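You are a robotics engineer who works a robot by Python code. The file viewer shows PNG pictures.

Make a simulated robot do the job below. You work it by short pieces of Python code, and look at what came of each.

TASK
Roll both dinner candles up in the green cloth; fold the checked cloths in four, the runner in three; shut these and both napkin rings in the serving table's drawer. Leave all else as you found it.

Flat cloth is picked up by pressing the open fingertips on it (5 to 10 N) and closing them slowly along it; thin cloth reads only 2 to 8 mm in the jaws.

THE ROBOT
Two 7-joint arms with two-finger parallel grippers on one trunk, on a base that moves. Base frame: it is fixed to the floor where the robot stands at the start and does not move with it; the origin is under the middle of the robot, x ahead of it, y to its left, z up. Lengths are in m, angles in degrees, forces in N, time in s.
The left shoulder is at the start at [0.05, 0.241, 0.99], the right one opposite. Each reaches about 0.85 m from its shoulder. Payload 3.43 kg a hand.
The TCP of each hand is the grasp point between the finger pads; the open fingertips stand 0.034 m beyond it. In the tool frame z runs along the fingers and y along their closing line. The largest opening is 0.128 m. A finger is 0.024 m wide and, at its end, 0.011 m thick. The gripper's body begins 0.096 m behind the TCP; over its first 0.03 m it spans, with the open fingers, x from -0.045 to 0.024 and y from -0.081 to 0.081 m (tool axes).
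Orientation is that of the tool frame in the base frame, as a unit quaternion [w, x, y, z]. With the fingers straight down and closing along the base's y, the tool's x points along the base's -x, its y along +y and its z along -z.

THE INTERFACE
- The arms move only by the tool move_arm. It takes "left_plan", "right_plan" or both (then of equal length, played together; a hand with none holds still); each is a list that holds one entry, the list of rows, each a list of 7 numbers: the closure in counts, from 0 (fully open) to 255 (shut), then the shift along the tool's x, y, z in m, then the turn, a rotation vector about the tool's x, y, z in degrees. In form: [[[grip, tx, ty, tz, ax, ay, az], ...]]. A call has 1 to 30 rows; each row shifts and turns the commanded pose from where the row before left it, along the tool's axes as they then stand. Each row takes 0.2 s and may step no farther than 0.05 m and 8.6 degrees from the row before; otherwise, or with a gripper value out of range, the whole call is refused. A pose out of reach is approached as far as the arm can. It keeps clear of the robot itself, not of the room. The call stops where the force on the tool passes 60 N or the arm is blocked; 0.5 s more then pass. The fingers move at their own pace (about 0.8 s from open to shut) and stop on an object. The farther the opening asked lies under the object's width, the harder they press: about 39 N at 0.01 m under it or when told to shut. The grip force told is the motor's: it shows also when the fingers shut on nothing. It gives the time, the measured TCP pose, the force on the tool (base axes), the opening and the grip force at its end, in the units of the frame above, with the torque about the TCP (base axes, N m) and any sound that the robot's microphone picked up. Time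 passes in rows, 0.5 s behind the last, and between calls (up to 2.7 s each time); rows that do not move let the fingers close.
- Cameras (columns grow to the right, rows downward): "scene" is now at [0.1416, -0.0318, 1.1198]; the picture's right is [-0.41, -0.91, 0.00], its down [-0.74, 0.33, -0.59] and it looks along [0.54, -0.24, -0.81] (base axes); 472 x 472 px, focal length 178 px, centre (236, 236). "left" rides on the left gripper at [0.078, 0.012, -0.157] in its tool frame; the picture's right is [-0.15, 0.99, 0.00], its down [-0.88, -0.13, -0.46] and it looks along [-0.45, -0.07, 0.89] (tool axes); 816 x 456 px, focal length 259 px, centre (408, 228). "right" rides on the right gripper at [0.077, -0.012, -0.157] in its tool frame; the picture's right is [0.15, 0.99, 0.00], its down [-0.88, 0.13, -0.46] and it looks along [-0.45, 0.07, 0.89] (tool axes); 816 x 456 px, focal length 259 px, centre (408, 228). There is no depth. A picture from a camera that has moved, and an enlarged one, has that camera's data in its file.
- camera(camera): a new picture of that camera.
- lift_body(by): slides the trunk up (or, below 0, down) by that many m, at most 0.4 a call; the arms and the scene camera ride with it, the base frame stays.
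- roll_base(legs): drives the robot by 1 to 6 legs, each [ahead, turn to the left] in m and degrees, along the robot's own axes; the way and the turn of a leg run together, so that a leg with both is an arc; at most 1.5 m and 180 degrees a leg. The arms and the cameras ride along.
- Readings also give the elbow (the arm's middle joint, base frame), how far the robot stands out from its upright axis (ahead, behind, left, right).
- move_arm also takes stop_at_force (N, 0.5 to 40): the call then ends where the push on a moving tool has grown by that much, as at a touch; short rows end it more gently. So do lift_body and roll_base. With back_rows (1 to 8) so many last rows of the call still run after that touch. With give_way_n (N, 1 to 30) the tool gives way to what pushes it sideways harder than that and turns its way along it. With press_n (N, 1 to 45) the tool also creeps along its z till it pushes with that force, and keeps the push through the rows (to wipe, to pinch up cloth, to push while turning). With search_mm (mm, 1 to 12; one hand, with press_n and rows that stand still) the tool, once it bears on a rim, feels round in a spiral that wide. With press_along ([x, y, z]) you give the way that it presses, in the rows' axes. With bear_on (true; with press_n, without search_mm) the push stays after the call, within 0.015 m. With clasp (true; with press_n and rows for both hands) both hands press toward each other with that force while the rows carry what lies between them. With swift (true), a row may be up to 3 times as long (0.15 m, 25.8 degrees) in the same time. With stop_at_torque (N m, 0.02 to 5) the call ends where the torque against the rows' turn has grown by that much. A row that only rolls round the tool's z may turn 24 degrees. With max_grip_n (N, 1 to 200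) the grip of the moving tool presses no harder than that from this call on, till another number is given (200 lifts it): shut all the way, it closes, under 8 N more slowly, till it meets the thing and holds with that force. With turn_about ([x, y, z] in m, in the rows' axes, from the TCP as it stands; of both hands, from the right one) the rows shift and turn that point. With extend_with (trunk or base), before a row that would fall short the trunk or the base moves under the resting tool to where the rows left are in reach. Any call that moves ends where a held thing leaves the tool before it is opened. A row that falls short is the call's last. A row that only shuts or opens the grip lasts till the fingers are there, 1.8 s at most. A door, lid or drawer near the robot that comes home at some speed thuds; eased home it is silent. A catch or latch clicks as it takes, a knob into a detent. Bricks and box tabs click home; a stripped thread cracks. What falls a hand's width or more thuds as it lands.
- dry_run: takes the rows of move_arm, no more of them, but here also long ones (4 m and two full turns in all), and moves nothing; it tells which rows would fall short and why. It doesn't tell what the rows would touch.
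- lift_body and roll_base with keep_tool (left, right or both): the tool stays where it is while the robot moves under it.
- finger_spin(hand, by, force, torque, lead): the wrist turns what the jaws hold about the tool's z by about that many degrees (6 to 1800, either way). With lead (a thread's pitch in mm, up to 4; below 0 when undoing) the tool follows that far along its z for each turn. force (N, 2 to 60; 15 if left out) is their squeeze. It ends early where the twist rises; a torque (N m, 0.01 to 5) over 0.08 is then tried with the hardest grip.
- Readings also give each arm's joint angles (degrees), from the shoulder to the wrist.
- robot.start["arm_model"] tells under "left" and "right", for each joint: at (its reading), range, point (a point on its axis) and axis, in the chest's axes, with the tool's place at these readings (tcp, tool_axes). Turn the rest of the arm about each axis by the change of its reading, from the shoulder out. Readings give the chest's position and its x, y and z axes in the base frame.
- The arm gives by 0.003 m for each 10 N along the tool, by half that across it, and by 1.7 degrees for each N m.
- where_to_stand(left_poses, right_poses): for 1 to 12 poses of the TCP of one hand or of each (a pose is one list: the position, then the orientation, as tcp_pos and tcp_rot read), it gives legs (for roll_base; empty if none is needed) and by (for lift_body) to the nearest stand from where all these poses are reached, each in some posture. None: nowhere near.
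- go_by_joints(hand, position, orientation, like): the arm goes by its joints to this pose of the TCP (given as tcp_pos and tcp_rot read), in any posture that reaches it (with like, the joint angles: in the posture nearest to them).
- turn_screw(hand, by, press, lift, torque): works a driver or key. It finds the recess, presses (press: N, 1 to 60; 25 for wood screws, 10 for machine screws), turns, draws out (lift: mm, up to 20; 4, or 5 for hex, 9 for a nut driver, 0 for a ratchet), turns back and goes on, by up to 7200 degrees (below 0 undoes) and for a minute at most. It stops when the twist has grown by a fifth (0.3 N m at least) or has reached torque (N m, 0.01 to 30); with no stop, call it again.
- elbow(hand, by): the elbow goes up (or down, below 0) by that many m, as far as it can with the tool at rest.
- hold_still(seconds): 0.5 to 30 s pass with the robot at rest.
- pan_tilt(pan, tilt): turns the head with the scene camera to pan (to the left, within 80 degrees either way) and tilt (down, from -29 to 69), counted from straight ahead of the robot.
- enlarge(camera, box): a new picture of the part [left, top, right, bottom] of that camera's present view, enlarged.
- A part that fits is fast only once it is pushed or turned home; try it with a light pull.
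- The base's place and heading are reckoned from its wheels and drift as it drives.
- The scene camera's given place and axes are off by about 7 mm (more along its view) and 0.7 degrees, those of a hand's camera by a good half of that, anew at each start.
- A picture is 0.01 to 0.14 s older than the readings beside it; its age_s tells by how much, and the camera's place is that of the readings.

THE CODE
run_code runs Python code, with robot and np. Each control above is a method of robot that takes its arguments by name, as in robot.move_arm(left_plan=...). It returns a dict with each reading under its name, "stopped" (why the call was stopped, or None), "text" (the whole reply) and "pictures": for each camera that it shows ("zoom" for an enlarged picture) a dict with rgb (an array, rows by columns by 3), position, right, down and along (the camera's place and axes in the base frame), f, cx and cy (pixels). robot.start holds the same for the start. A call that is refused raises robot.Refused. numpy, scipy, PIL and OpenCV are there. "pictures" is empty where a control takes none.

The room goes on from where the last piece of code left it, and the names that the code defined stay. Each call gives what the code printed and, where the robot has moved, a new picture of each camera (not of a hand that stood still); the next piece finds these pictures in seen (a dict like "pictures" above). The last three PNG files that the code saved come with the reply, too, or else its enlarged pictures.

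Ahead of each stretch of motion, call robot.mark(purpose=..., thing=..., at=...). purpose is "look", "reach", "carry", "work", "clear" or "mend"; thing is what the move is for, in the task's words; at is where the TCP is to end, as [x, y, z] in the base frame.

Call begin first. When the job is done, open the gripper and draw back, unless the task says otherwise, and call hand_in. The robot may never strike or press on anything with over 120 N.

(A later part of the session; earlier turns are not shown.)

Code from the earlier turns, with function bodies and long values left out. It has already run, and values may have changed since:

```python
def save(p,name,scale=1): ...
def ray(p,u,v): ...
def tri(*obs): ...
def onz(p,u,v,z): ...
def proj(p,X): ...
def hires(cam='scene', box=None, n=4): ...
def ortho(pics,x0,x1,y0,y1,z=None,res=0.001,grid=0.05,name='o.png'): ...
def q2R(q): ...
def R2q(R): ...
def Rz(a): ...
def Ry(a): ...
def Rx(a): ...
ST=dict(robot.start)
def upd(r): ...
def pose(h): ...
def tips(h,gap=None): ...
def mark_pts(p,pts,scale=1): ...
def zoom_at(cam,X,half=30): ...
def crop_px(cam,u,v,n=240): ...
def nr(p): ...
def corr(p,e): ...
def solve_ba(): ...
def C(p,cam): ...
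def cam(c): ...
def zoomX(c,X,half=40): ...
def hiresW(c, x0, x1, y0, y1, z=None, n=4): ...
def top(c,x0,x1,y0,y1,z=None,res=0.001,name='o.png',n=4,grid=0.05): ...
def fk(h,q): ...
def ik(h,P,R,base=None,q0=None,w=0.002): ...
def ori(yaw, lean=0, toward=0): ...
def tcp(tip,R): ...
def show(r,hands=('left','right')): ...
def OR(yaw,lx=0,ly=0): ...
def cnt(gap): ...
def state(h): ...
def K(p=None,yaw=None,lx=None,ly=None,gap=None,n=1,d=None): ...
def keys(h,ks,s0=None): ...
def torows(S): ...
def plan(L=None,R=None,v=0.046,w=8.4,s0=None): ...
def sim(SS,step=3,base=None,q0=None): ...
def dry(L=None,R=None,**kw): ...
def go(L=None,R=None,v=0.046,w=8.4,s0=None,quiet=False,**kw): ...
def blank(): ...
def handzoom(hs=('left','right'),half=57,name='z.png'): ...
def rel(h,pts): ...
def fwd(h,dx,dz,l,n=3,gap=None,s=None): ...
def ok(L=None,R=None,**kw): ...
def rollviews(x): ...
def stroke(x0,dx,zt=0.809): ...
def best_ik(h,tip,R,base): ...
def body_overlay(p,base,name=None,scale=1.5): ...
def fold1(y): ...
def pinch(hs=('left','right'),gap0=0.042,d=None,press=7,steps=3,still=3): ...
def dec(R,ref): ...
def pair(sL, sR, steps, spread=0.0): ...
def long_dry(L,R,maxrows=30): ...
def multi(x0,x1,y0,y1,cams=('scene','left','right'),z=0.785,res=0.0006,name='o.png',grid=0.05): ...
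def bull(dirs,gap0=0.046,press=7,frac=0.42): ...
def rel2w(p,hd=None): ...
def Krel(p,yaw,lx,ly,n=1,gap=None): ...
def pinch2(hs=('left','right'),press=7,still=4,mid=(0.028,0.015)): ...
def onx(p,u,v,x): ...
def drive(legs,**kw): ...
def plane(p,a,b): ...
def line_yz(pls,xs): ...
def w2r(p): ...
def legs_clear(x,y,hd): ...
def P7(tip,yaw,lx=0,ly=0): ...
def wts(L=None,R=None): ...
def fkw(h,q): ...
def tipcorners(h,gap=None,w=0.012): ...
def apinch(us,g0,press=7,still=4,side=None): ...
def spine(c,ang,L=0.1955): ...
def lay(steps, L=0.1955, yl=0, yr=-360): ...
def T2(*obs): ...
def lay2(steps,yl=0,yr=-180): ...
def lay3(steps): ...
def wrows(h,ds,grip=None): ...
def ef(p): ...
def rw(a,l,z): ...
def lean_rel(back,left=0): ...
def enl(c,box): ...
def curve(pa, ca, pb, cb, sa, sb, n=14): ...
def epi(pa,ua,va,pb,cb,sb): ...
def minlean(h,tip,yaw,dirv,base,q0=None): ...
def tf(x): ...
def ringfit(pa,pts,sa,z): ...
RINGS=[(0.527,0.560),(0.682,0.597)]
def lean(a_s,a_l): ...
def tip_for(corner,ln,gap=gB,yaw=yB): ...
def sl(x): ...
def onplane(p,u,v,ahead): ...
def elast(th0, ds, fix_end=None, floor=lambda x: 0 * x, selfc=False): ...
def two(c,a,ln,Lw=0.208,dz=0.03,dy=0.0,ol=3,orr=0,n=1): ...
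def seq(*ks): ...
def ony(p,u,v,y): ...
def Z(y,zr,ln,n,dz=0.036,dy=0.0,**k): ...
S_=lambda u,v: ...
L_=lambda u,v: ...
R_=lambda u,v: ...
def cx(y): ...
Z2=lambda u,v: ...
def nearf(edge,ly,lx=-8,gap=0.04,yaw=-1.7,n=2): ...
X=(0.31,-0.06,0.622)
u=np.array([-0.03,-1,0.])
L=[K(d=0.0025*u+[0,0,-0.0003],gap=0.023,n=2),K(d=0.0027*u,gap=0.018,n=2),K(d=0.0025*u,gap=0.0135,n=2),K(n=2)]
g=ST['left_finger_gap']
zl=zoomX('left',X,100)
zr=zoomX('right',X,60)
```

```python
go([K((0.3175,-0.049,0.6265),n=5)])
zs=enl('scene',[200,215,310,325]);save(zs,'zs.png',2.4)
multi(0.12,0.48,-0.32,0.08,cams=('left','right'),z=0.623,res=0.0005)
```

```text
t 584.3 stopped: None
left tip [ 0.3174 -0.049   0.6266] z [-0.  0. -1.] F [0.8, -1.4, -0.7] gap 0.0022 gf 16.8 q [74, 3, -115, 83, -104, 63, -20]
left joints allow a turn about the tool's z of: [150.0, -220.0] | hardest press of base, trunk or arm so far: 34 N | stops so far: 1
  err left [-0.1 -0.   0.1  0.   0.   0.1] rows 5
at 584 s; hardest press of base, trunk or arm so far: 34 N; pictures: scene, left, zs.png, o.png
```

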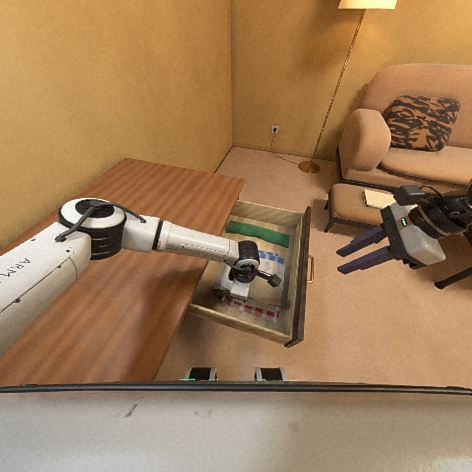

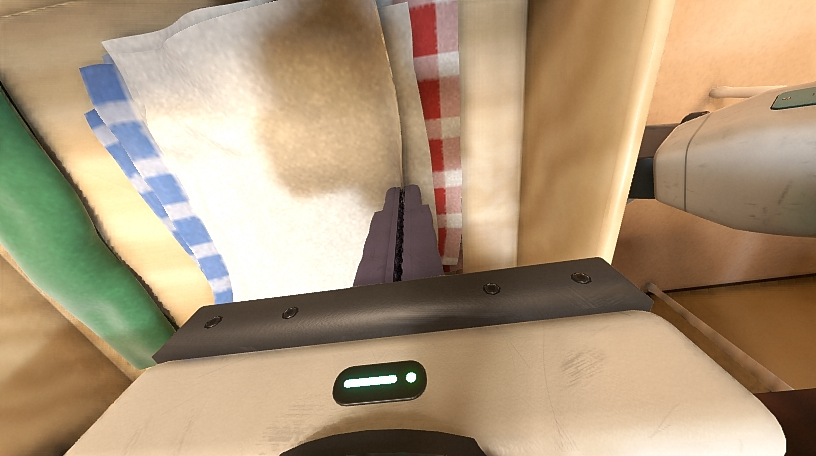

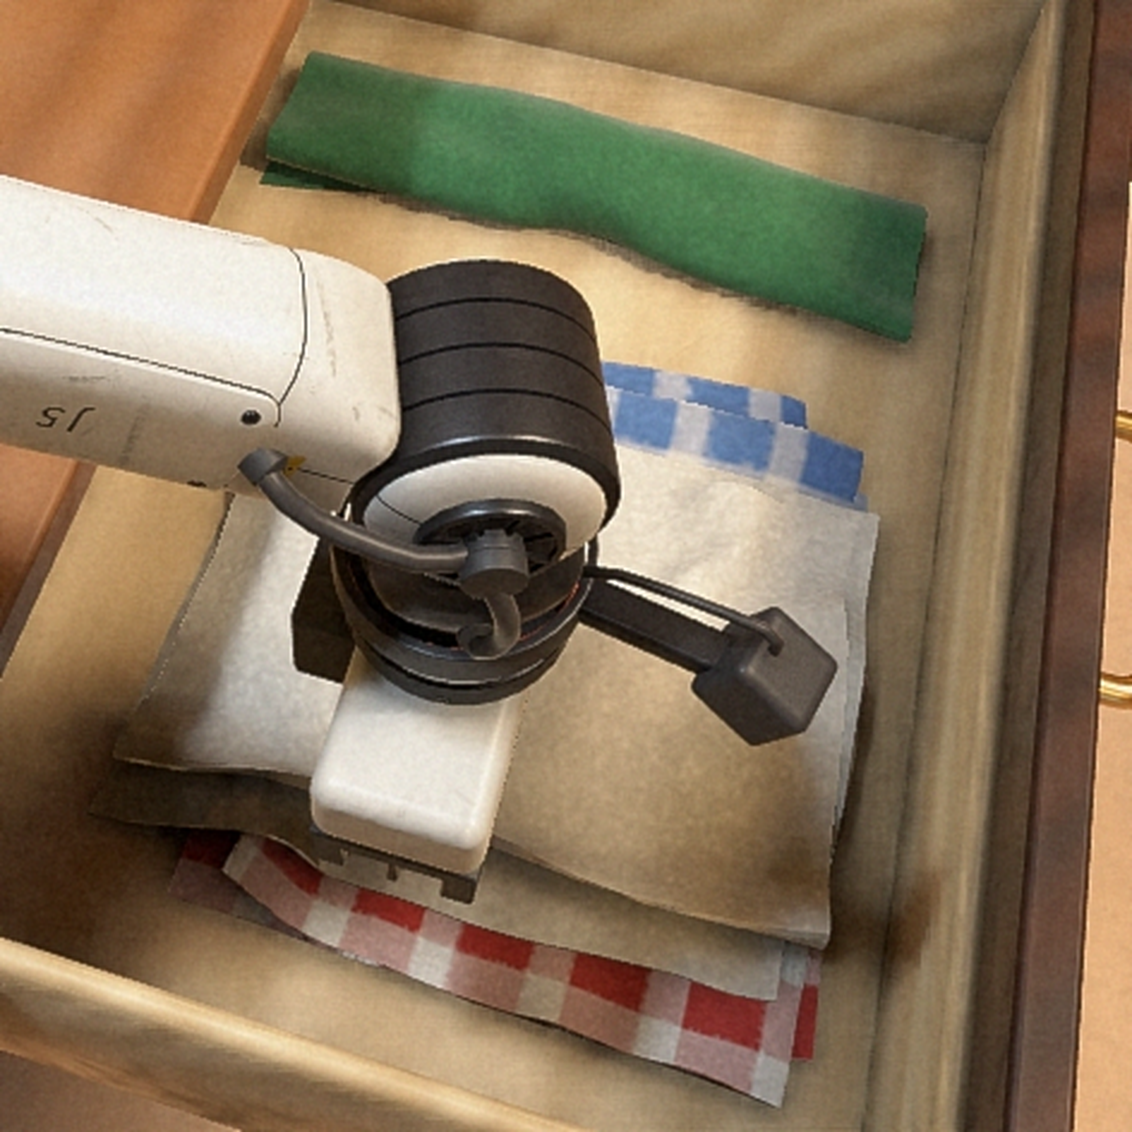

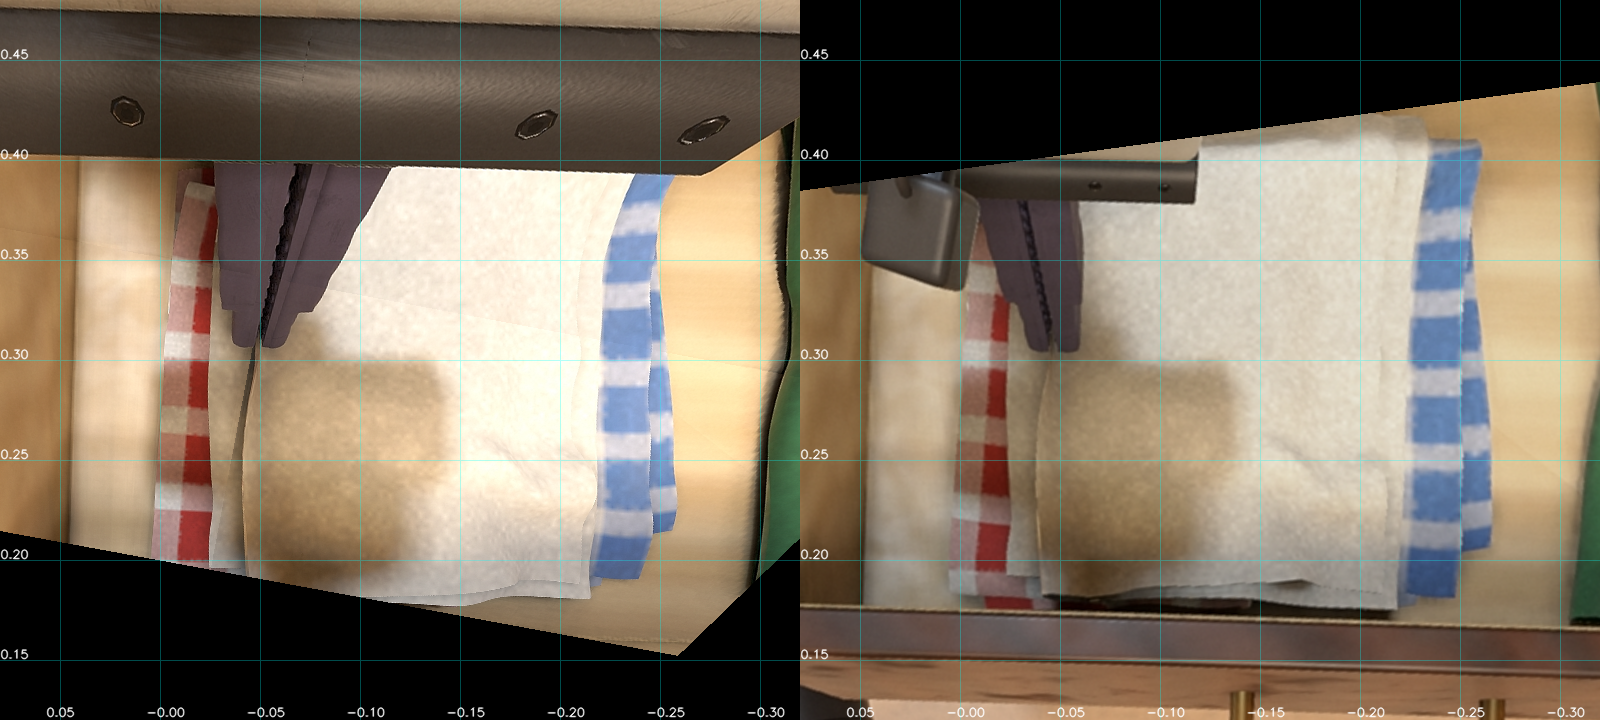

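```python
L=[K((0.318,-0.045,0.623),n=2),K(d=np.array([0,0.004,0.0005]),gap=0.014,n=2),K(d=np.array([0,0.010,0.003]),gap=0.022,n=2),K(d=np.array([0,0.004,0.03]),n=2),K((0.37,-0.03,0.80),lx=5,ly=0,gap=0.05,n=5),K((0.46,0.0,0.90),yaw=20,lx=6,ly=0,gap=0.07,n=4)]
if ok(L):
    robot.mark(purpose='clear',thing='runner',at=[0.46,0.0,0.93])
    go(L,max_grip_n=200)
    zs=enl('scene',[200,215,310,325]);save(zs,'zs.png',2.4)
    multi(0.12,0.50,-0.44,0.08,cams=('scene','right'),z=0.623,res=0.00065)
```

```text
t 588.1 stopped: None
left tip [0.4602 0.0013 0.9002] z [-0.11 -0.   -0.99] F [-0.4, 0.0, -1.1] gap 0.0699 gf 0.0 q [103, 44, -97, 120, -78, 82, -9]
left joints allow a turn about the tool's z of: [160.0, -200.0] | hardest press of base, trunk or arm so far: 34 N | stops so far: 1
  err left [0.2 1.3 0.2 0.1 0.  0.1] rows 17
at 588 s; hardest press of base, trunk or arm so far: 34 N; pictures: scene, left, zs.png, o.png
```

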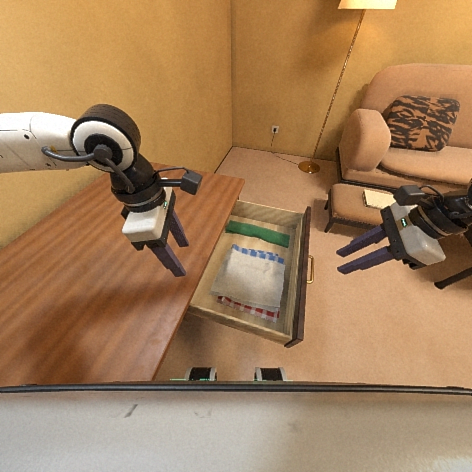

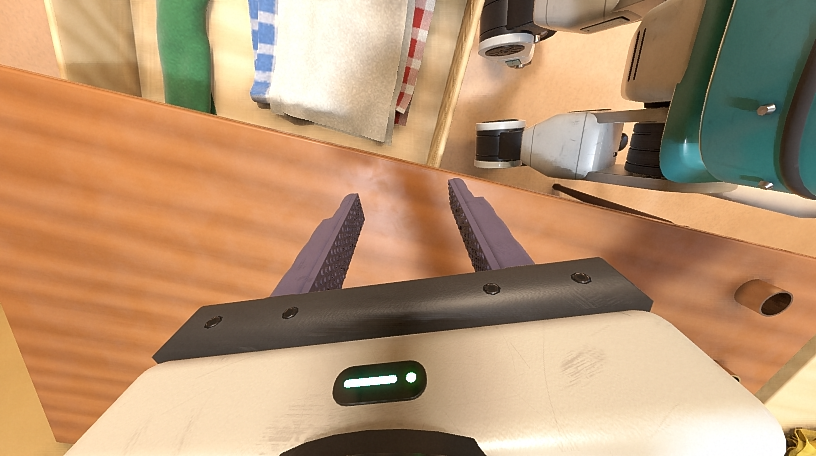

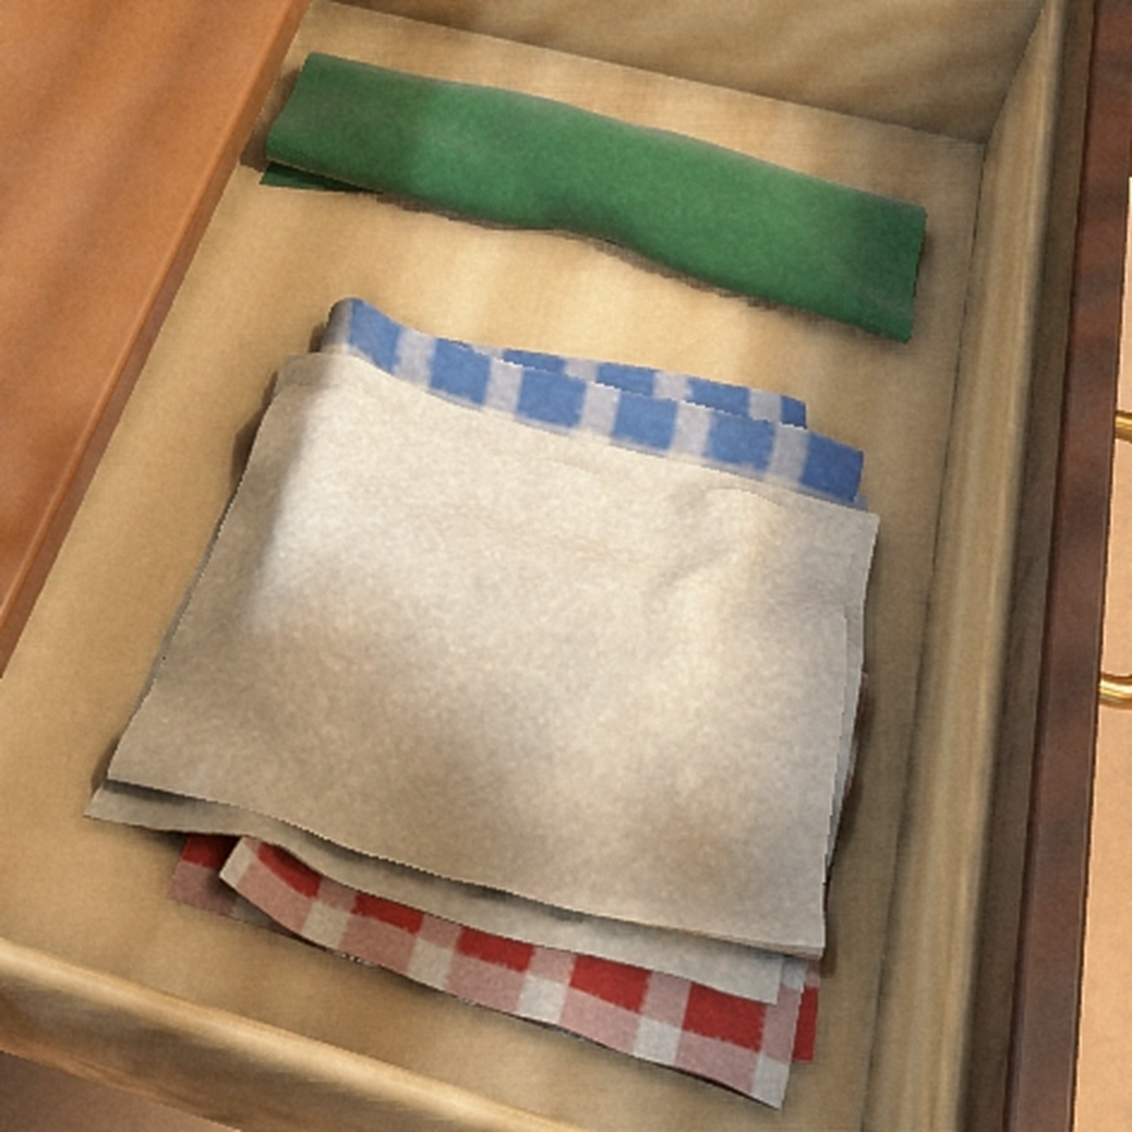

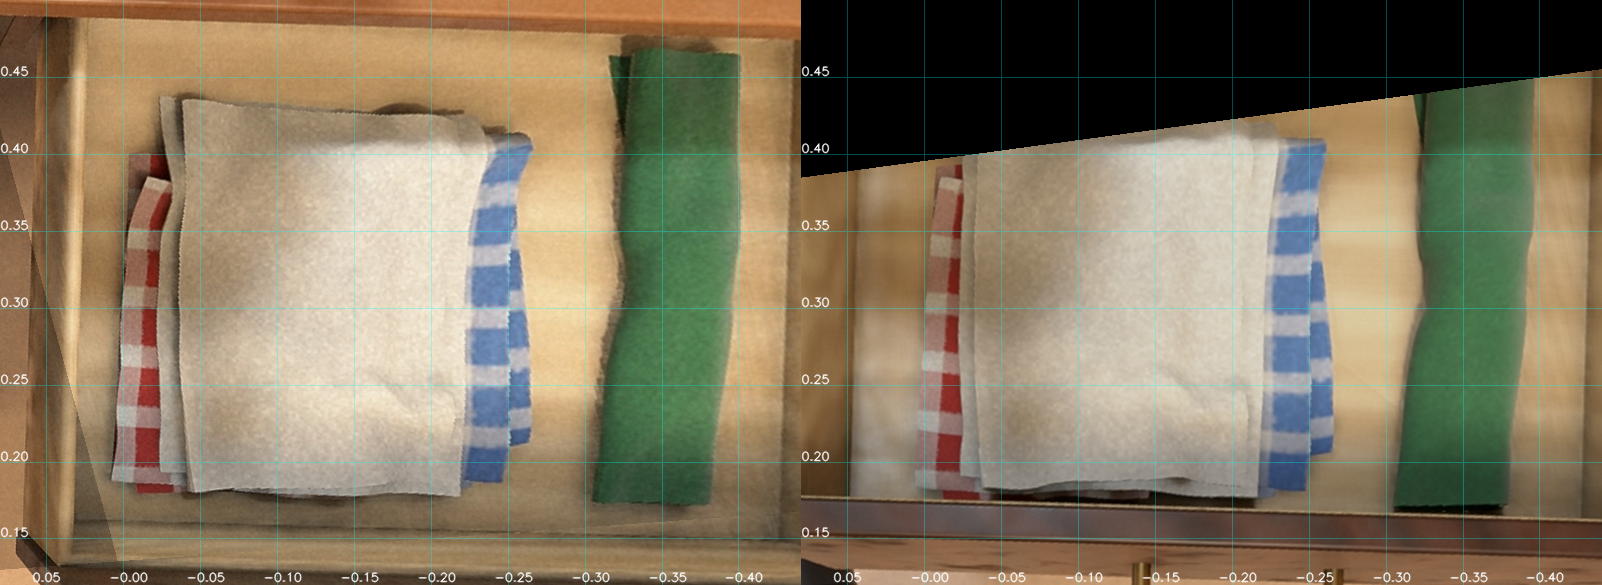

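```python
def ringpose(xy,zf,yaw,ln):
    cdir=np.array([-np.cos(np.radians(yaw)),-np.sin(np.radians(yaw))]) # camera side
    lx,ly=-ln*cdir
    Rm=OR(yaw,lx,ly);return np.r_[xy,zf+0.019]+0.010*Rm[:,2],yaw,float(lx),float(ly)
for hdg in(0,10,20):
    base=(0.2416,0.3257,hdg,1.128)
    for h,rg,yw in(('right',RINGS[0],-111),('right',RINGS[1],-125),('left',RINGS[1],180),('left',RINGS[0],150)):
        t,y,lx,ly=ringpose(rg,0.779,yw,20);Rm=OR(y,lx,ly)
        print(hdg,h,rg,ik(h,tcp(t,Rm),Rm,base,[90,20,-100,80,-90,70,0]))
base=(0.2416,0.3257,-75,1.128)
for h,xy,yw in(('left',(0.342,-0.285),88.3),('right',(0.272,-0.286),-271.7)):
    for ln in(15,20,25):
        t,y,lx,ly=ringpose(xy,0.612,yw,ln);Rm=OR(y,lx,ly);print(h,ln,ik(h,tcp(t,Rm),Rm,base,[80,10,-110,60,-95,60,50]))
print(wts(R=[ringpose(RINGS[0],0.779,-111,20)],L=[ringpose(RINGS[1],0.779,180,20)]))
print(wts(L=[ringpose(RINGS[1],0.779,200,20),ringpose(RINGS[0],0.779,200,20)]))
```

```text
0 right (0.527, 0.56) (array([  81.,  -16., -100.,   93., -113.,   68.,   45.]), 0.0, array([0.58, 0.19, 1.08]))
0 right (0.682, 0.597) (array([  75.,  -21.,  -90.,   60., -114.,   68.,   28.]), 1.11, array([0.56, 0.21, 1.06]))
0 left (0.682, 0.597) (array([  82.,   66.,  -99.,  126., -121.,   70.,   66.]), 0.0, array([0.43, 0.84, 1.11]))
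0 left (0.527, 0.56) (array([ 115.,   79., -142.,  142., -113.,   54.,   35.]), 3.79, array([0.37, 0.87, 1.15]))
10 right (0.527, 0.56) (array([  81.,   -7.,  -99.,  100., -116.,   72.,   53.]), 0.0, array([0.62, 0.21, 1.08]))
10 right (0.682, 0.597) (array([  85.,  -12., -101.,   68., -104.,   63.,   39.]), 0.0, array([0.61, 0.23, 1.1 ]))
10 left (0.682, 0.597) (array([  83.,   51.,  -98.,  116., -118.,   70.,   61.]), 0.0, array([0.41, 0.83, 1.1 ]))
10 left (0.527, 0.56) (array([  87.,   67., -110.,  142., -120.,   62.,   41.]), 1.14, array([0.34, 0.87, 1.11]))
20 right (0.527, 0.56) (array([  80.,    3.,  -98.,  108., -120.,   75.,   60.]), 0.0, array([0.66, 0.22, 1.07]))
20 right (0.682, 0.597) (array([  85.,    2., -100.,   81., -109.,   66.,   49.]), 0.0, array([0.66, 0.23, 1.1 ]))
20 left (0.682, 0.597) (array([  83.,   36.,  -98.,  106., -115.,   68.,   56.]), 0.0, array([0.39, 0.82, 1.1 ]))
20 left (0.527, 0.56) (array([  80.,   55., -101.,  137., -120.,   65.,   38.]), 0.0, array([0.3 , 0.86, 1.09]))
left 15 (array([  64.,  -21.,  -92.,   12., -109.,   51.,   22.]), 1.11, array([0.43, 0.06, 1.  ]))
left 20 (array([  65.,  -19., -110.,   17.,  -96.,   46.,   29.]), 0.01, array([0.44, 0.06, 1.  ]))
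left 25 (array([  68.,  -12., -115.,   34., -106.,   42.,   46.]), 0.0, array([0.48, 0.05, 1.01]))
right 15 (array([  74.,   11., -114.,   55., -105.,   53.,   73.]), 0.0, array([ 0.06, -0.08,  1.04]))
right 20 (array([  74.,   13., -115.,   61., -115.,   53.,   82.]), 0.0, array([ 0.05, -0.08,  1.04]))
right 25 (array([  73.,   14., -114.,   66., -125.,   54.,   91.]), 0.0, array([ 0.04, -0.08,  1.03]))
legs: [[-0.075, 0.0], [0.0, 60.0]] by: 0.0
legs: [] by: 0.1
at 588 s; hardest press of base, trunk or arm so far: 34 N; pictures: scene
```

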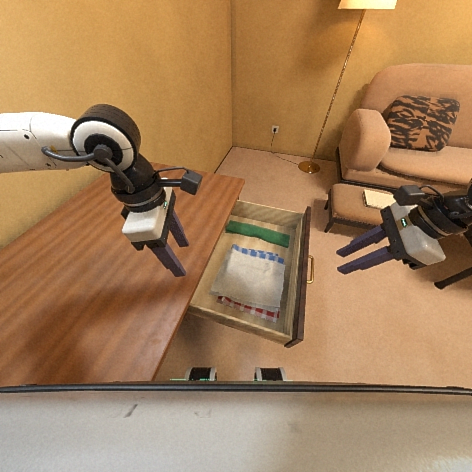

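```python
robot.mark(purpose='reach',thing='napkin rings',at=[0.67,0.597,0.87])
drive([[0,93]])
tL,yL,lxL,lyL=ringpose(RINGS[1],0.779,180,25);dL=OR(yL,lxL,lyL)[:,2]
tR,yR,lxR,lyR=ringpose(RINGS[0],0.779,-111,17);dR=OR(yR,lxR,lyR)[:,2]
print(state('left').round(2),state('right').round(2))
L=[K(tL-0.07*dL,yaw=yL,lx=lxL,ly=lyL,gap=0.066,n=8)]
R=[K((0.63,0.27,0.90),yaw=-108,lx=-10,ly=-14,gap=0.066,n=8)]
if ok(L+[K(tL,n=3)],R+[K(n=3)]):
    go(L,R)
    zl=zoomX('left',np.r_[RINGS[1],0.80],70);save(zl,'zl.png',1.4)
    zs=zoomX('scene',np.r_[RINGS[1],0.80],25);save(zs,'zs.png',1.8)
```

```text
t 592.4 stopped: None
hardest press of base, trunk or arm so far: 34 N | stops so far: 1
[0.2423, 0.3281, 18.2] [0.2417, 0.3256, 1.1289] [0.44, 0.28, 0.5, 0.61]
[  0.55   0.56   0.9  113.45  -0.46   5.78 116.  ] [  0.69   0.19   0.87 -88.68   1.31 -22.08 175.  ]
t 594.6 stopped: None
left tip [0.6563 0.5968 0.8523] z [ 0.42 -0.   -0.91] F [-0.5, -0.6, -0.8] gap 0.067 gf 0.1 q [94, 45, -102, 122, -114, 69, 64]
right tip [0.63   0.2697 0.9002] z [ 0.18  0.25 -0.95] F [1.4, 0.6, -1.5] gap 0.0662 gf 0.1 q [111, 63, -105, 142, -93, 72, 26]
left joints allow a turn about the tool's z of: [250.0, -110.0] | right joints allow a turn about the tool's z of: [140.0, -190.0] | hardest press of base, trunk or arm so far: 34 N | stops so far: 1
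  err left [-0.3 -0.2 -0.1 -0.2 -0.1  0.2] rows 9
  err right [-0.  -0.3  0.2 -0.  -0.2 -0.3] rows 9
at 595 s; hardest press of base, trunk or arm so far: 34 N; pictures: scene, right, left, zl.png, zs.png
```

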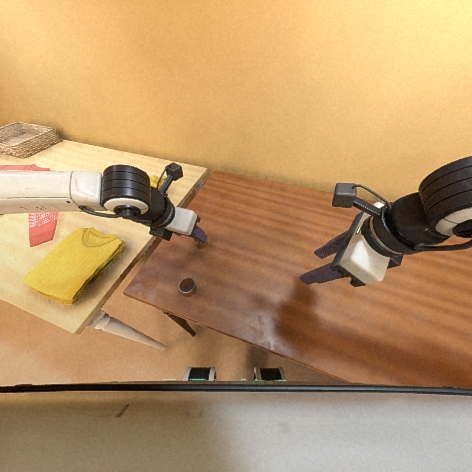

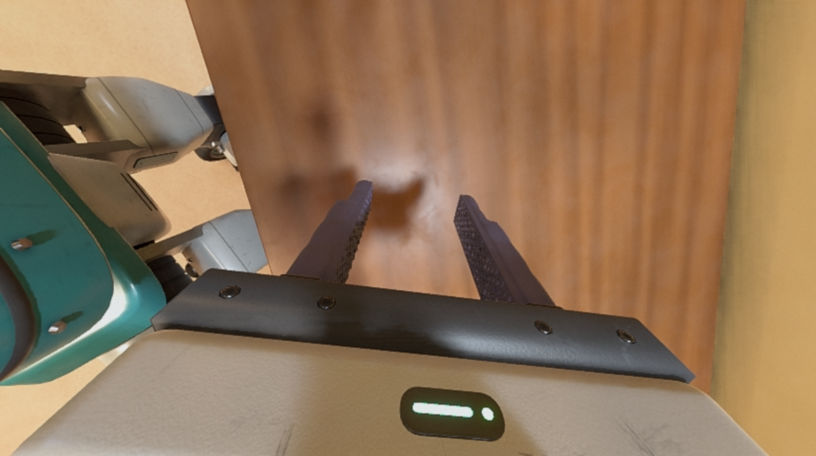

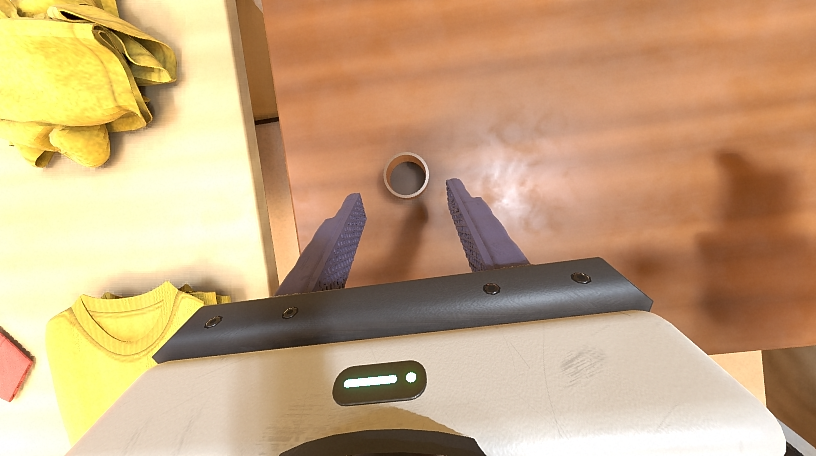

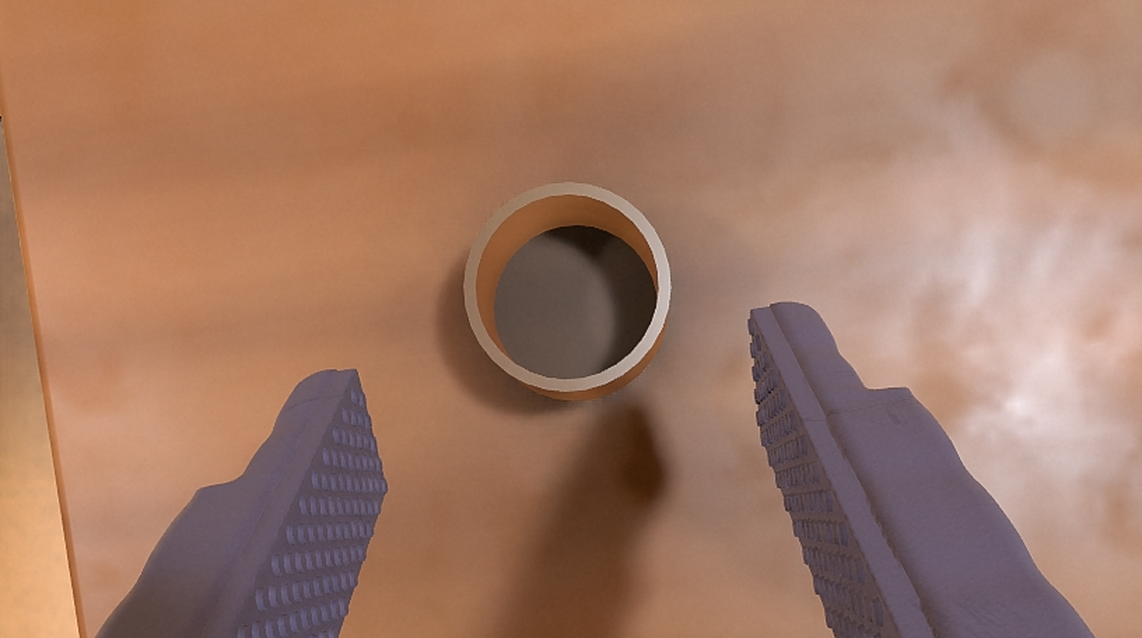

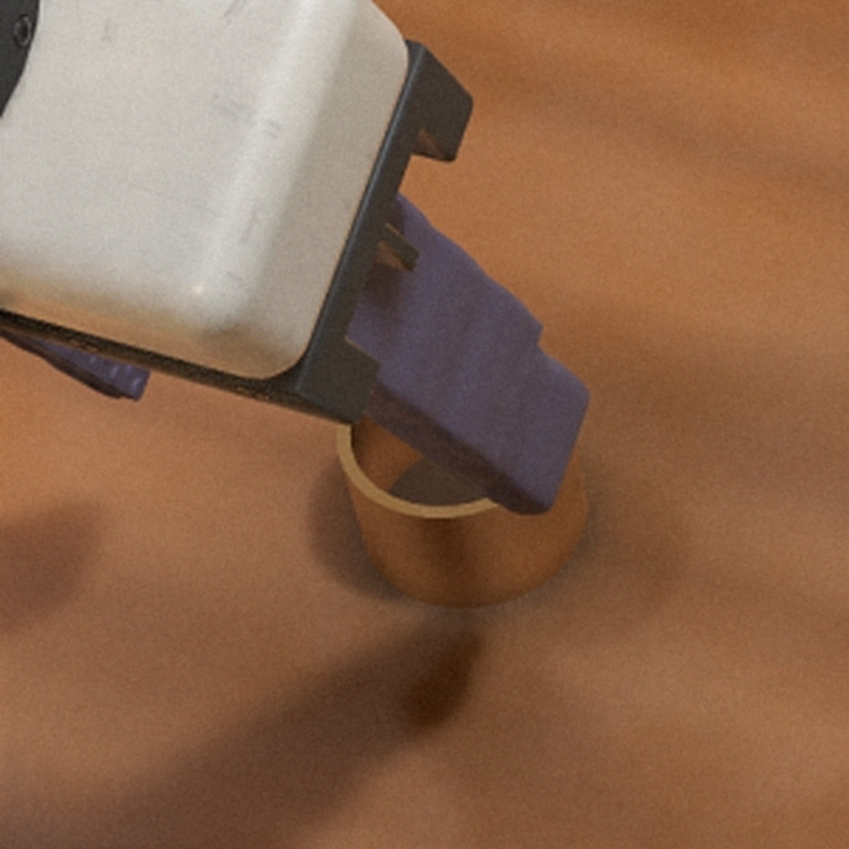

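```python
c_,dia=ringfit(zl,[(568,181),(464,288),(568,392),(672,285)],1.4,0.809);print(c_,dia)
off=c_-np.array(RINGS[1])
tL,yL,lxL,lyL=ringpose(c_,0.779,180,25)
tR,yR,lxR,lyR=ringpose(np.array(RINGS[0])+off,0.779,-111,17)
L=[K(tL,n=4,gap=0.06),K(gap=0.03,n=1),K(n=3)]
robot.mark(purpose='reach',thing='far napkin ring',at=[float(v) for v in tcp(tL,OR(yL,lxL,lyL))])
go(L,max_grip_n=12)
print(ST['left_finger_gap'],ST['left_grip_force'])
if 0.038<ST['left_finger_gap']<0.048:
    L=[K(d=np.array([0,0.005,0.06]),n=3),K(rw(0.53,0.30,0.93),yaw=185,lx=-25,ly=-2,n=5),K(n=4)]
    R=[K(d=np.array([-0.005,0.01,0]),n=3),K((0.56,0.44,0.885),n=5),K(tR-0.07*dR,yaw=yR,lx=lxR,ly=lyR,n=4)]
    if ok(L+[K(n=3)],R+[K(tR,n=3)]):
        robot.mark(purpose='reach',thing='near napkin ring',at=[float(v) for v in tcp(tR,OR(yR,lxR,lyR))])
        go(L,R)
        zr=zoomX('right',np.r_[RINGS[0],0.80],70);save(zr,'zr.png',1.4)
```

```text
[0.6817 0.5959] 0.0438
t 598.2 stopped: None
left tip [0.6862 0.5965 0.7886] z [ 0.42 -0.   -0.91] F [-0.5, -0.2, 0.9] gap 0.0429 gf 10.0 q [87, 40, -105, 112, -122, 62, 64]
left joints allow a turn about the tool's z of: [260.0, -160.0] | hardest press of base, trunk or arm so far: 34 N | stops so far: 1
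  err left [ 0.2  0.6 -0.3  0.1  0.2 -0.1] rows 8
0.0429 10.0
t 601.5 stopped: None
left tip [0.6512 0.7785 0.9303] z [ 0.42  0.03 -0.91] F [0.4, 0.5, 0.2] gap 0.0429 gf 10.5 q [104, 67, -98, 110, -96, 71, 32]
right tip [0.5207 0.543  0.8537] z [ 0.11  0.26 -0.96] F [0.5, -0.1, 0.5] gap 0.0662 gf 0.1 q [101, 0, -101, 110, -98, 68, 62]
left joints allow a turn about the tool's z of: [200.0, -140.0] | right joints allow a turn about the tool's z of: [110.0, -230.0] | hardest press of base, trunk or arm so far: 34 N | stops so far: 1
  err left [-0.9 -0.3  0.3 -0.1 -0.  -0. ] rows 14
  err right [ 0.3  0.4 -1.7  0.2 -0.1  0.6] rows 14
at 601 s; hardest press of base, trunk or arm so far: 34 N; pictures: scene, right, left, zr.png
```

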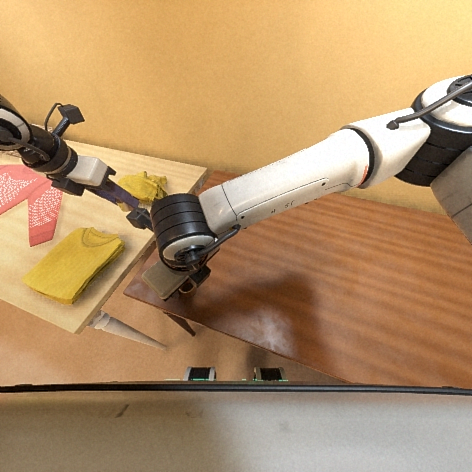

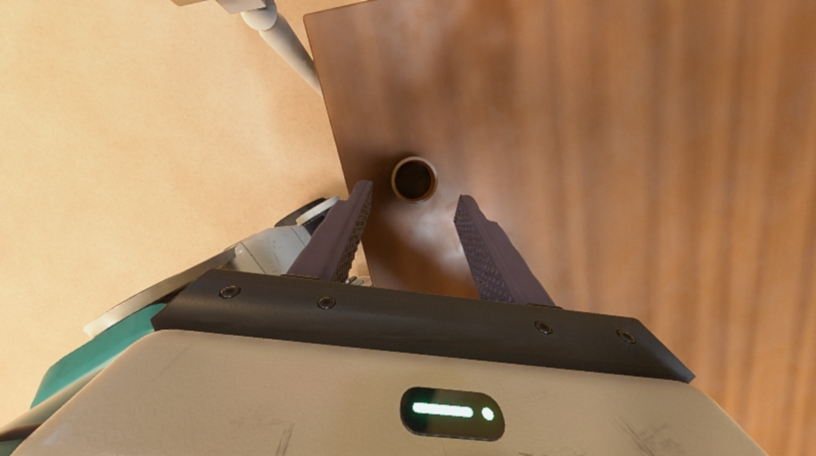

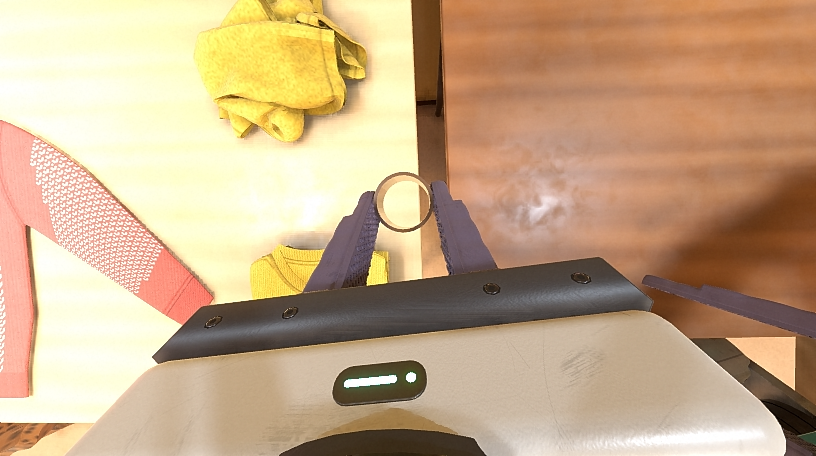

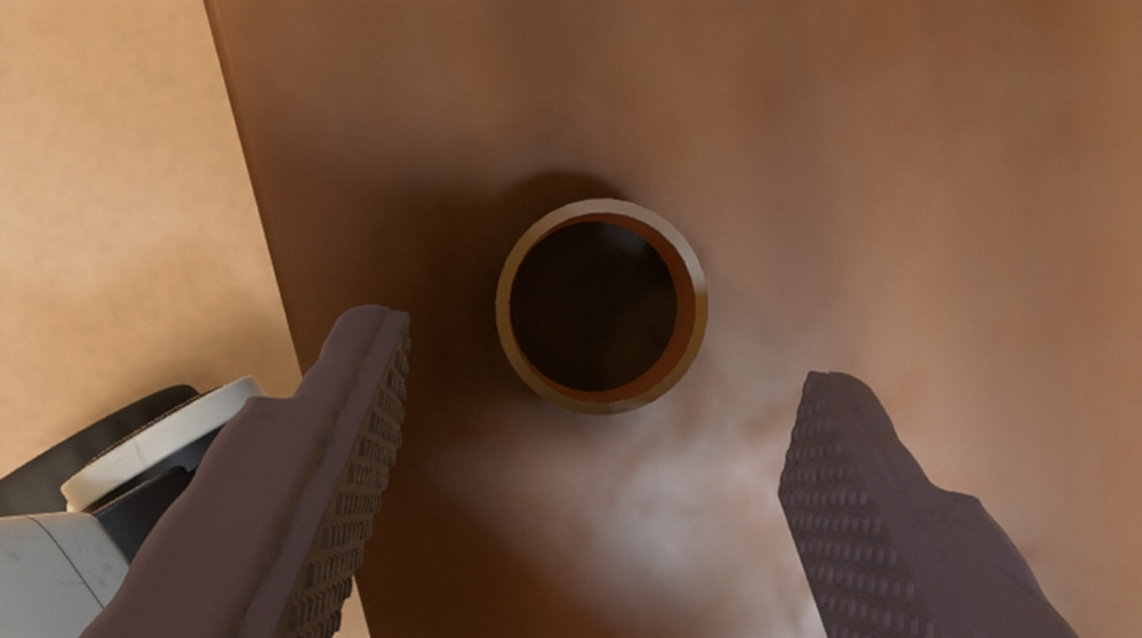

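```python
c_,dia=ringfit(zr,[(602,198),(496,306),(602,415),(708,307)],1.4,0.809);print(c_,dia)
tR,yR,lxR,lyR=ringpose(c_,0.779,-111,17)
R=[K(tR,n=4,gap=0.06),K(gap=0.03,n=1),K(n=3)]
go(None,R,max_grip_n=12)
hd=ST['robot x, y, heading'][2]
def lk(yaw,ln): return dict(yaw=yaw,lx=float(ln*np.cos(np.radians(yaw))),ly=float(ln*np.sin(np.radians(yaw))))
if 0.038<ST['right_finger_gap']<0.048:
    R=[K(d=np.array([0.005,-0.01,0.06]),n=3),K(rw(0.50,-0.14,0.88),n=9,**lk(hd+75-271.7,17))]
    L=[K(n=3),K(rw(0.51,0.20,0.91),n=9,**lk(hd+75+88.3,25))]
    if ok(L,R):
        robot.mark(purpose='carry',thing='napkin rings',at=[0.272,-0.28,0.655])
        go(L,R)
        drive([[0,-93]])
        print(state('left').round(3),state('right').round(3))
        multi(0.12,0.50,-0.44,0.08,cams=('scene','right'),z=0.614,res=0.00065)
```

```text
[0.5262 0.5586] 0.0435
t 604.6 stopped: None
right tip [0.5266 0.5615 0.7885] z [ 0.1   0.27 -0.96] F [0.6, -0.4, 0.0] gap 0.0425 gf 10.4 q [94, -3, -108, 104, -106, 63, 62]
right joints allow a turn about the tool's z of: [150.0, -230.0] | hardest press of base, trunk or arm so far: 34 N | stops so far: 1
  err right [-0.6  0.2  0.  -0.1  0.3 -0.5] rows 8
t 607.9 stopped: None
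left tip [0.6645 0.6771 0.9102] z [ 0.42  0.01 -0.91] F [-0.5, 0.0, -0.4] gap 0.0429 gf 10.2 q [102, 56, -99, 117, -102, 70, 48]
right tip [0.7615 0.3504 0.8816] z [ 0.3   0.01 -0.96] F [0.3, -1.5, -0.1] gap 0.0425 gf 10.5 q [107, 32, -109, 107, -96, 77, 92]
left joints allow a turn about the tool's z of: [220.0, -120.0] | right joints allow a turn about the tool's z of: [80.0, -260.0] | hardest press of base, trunk or arm so far: 34 N | stops so far: 1
  err left [ 0.2 -0.4  0.2  0.1 -0.1 -0.1] rows 14
  err right [ 0.5 -1.   1.6  0.  -0.2 -0. ] rows 14
t 612.2 stopped: None
hardest press of base, trunk or arm so far: 34 N | stops so far: 1
[0.2447, 0.3263, -76.1] [0.2418, 0.3257, 1.1287] [0.54, 0.28, 0.55, 0.45]
[ 5.6100e-01 -1.2200e-01  9.1000e-01  8.7424e+01  1.0600e+00  2.5315e+01
  1.9500e+02] [ 2.3000e-01 -1.9400e-01  8.8100e-01 -2.7295e+02  1.2570e+00  1.7213e+01
  1.9500e+02]
at 612 s; hardest press of base, trunk or arm so far: 34 N; pictures: scene, right, left, o.png
```

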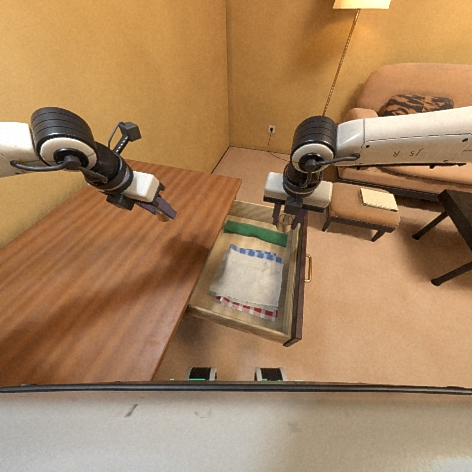

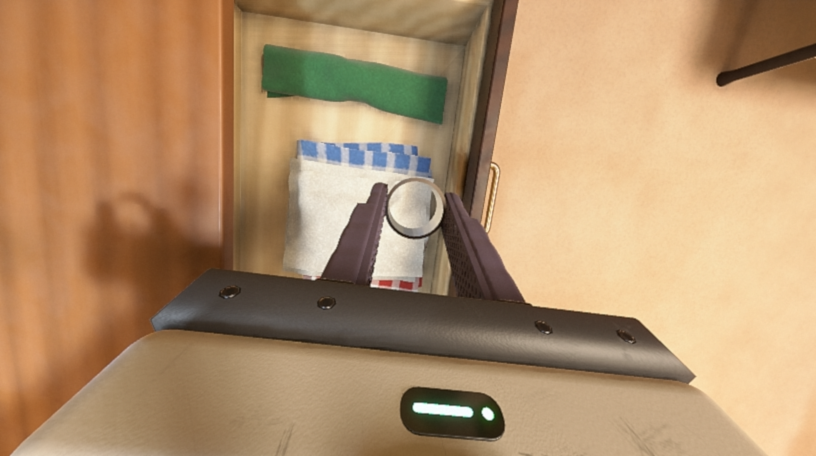

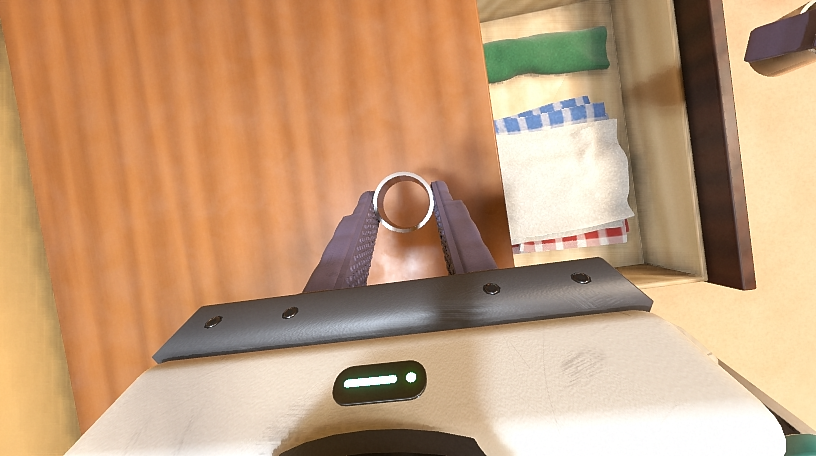

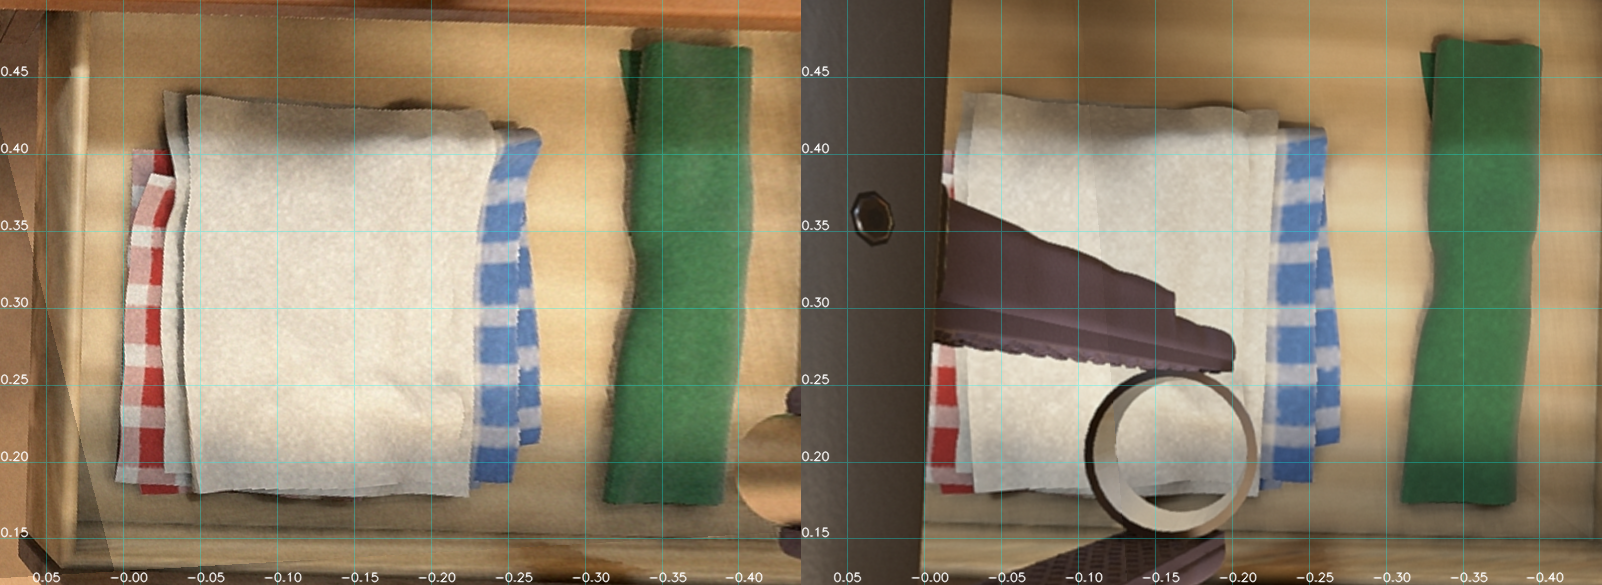

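```python
pR,yR,lxR,lyR=ringpose((0.276,-0.293),0.612,-271.7,17);dR=OR(yR,lxR,lyR)[:,2]
R=[K(pR+[-0.005,0.015,0.12],yaw=yR,lx=lxR,ly=lyR,n=5),K(pR+[0,0,0.02],n=4),K(pR+[0,0,0.0003],n=3),K(n=1)]
if ok(None,R):
    robot.mark(purpose='carry',thing='near napkin ring',at=[float(v) for v in tcp(pR,OR(yR,lxR,lyR))])
    go(None,R)
    zr=zoomX('right',pR,90);save(zr,'zr.png',1.4)
    zs=enl('scene',[200,205,330,335]);save(zs,'zs.png',2.4)
```

```text
t 614.9 stopped: None
right tip [ 0.2755 -0.2958  0.6217] z [-0.01 -0.29 -0.96] F [-1.8, -0.7, -1.3] gap 0.0425 gf 10.2 q [74, 8, -115, 53, -105, 52, 73]
right joints allow a turn about the tool's z of: [100.0, -240.0] | hardest press of base, trunk or arm so far: 34 N | stops so far: 1
  err right [-0.4  0.1 -0.1 -0.   0.2 -0.1] rows 13
at 615 s; hardest press of base, trunk or arm so far: 34 N; pictures: scene, right, zr.png, zs.png
```

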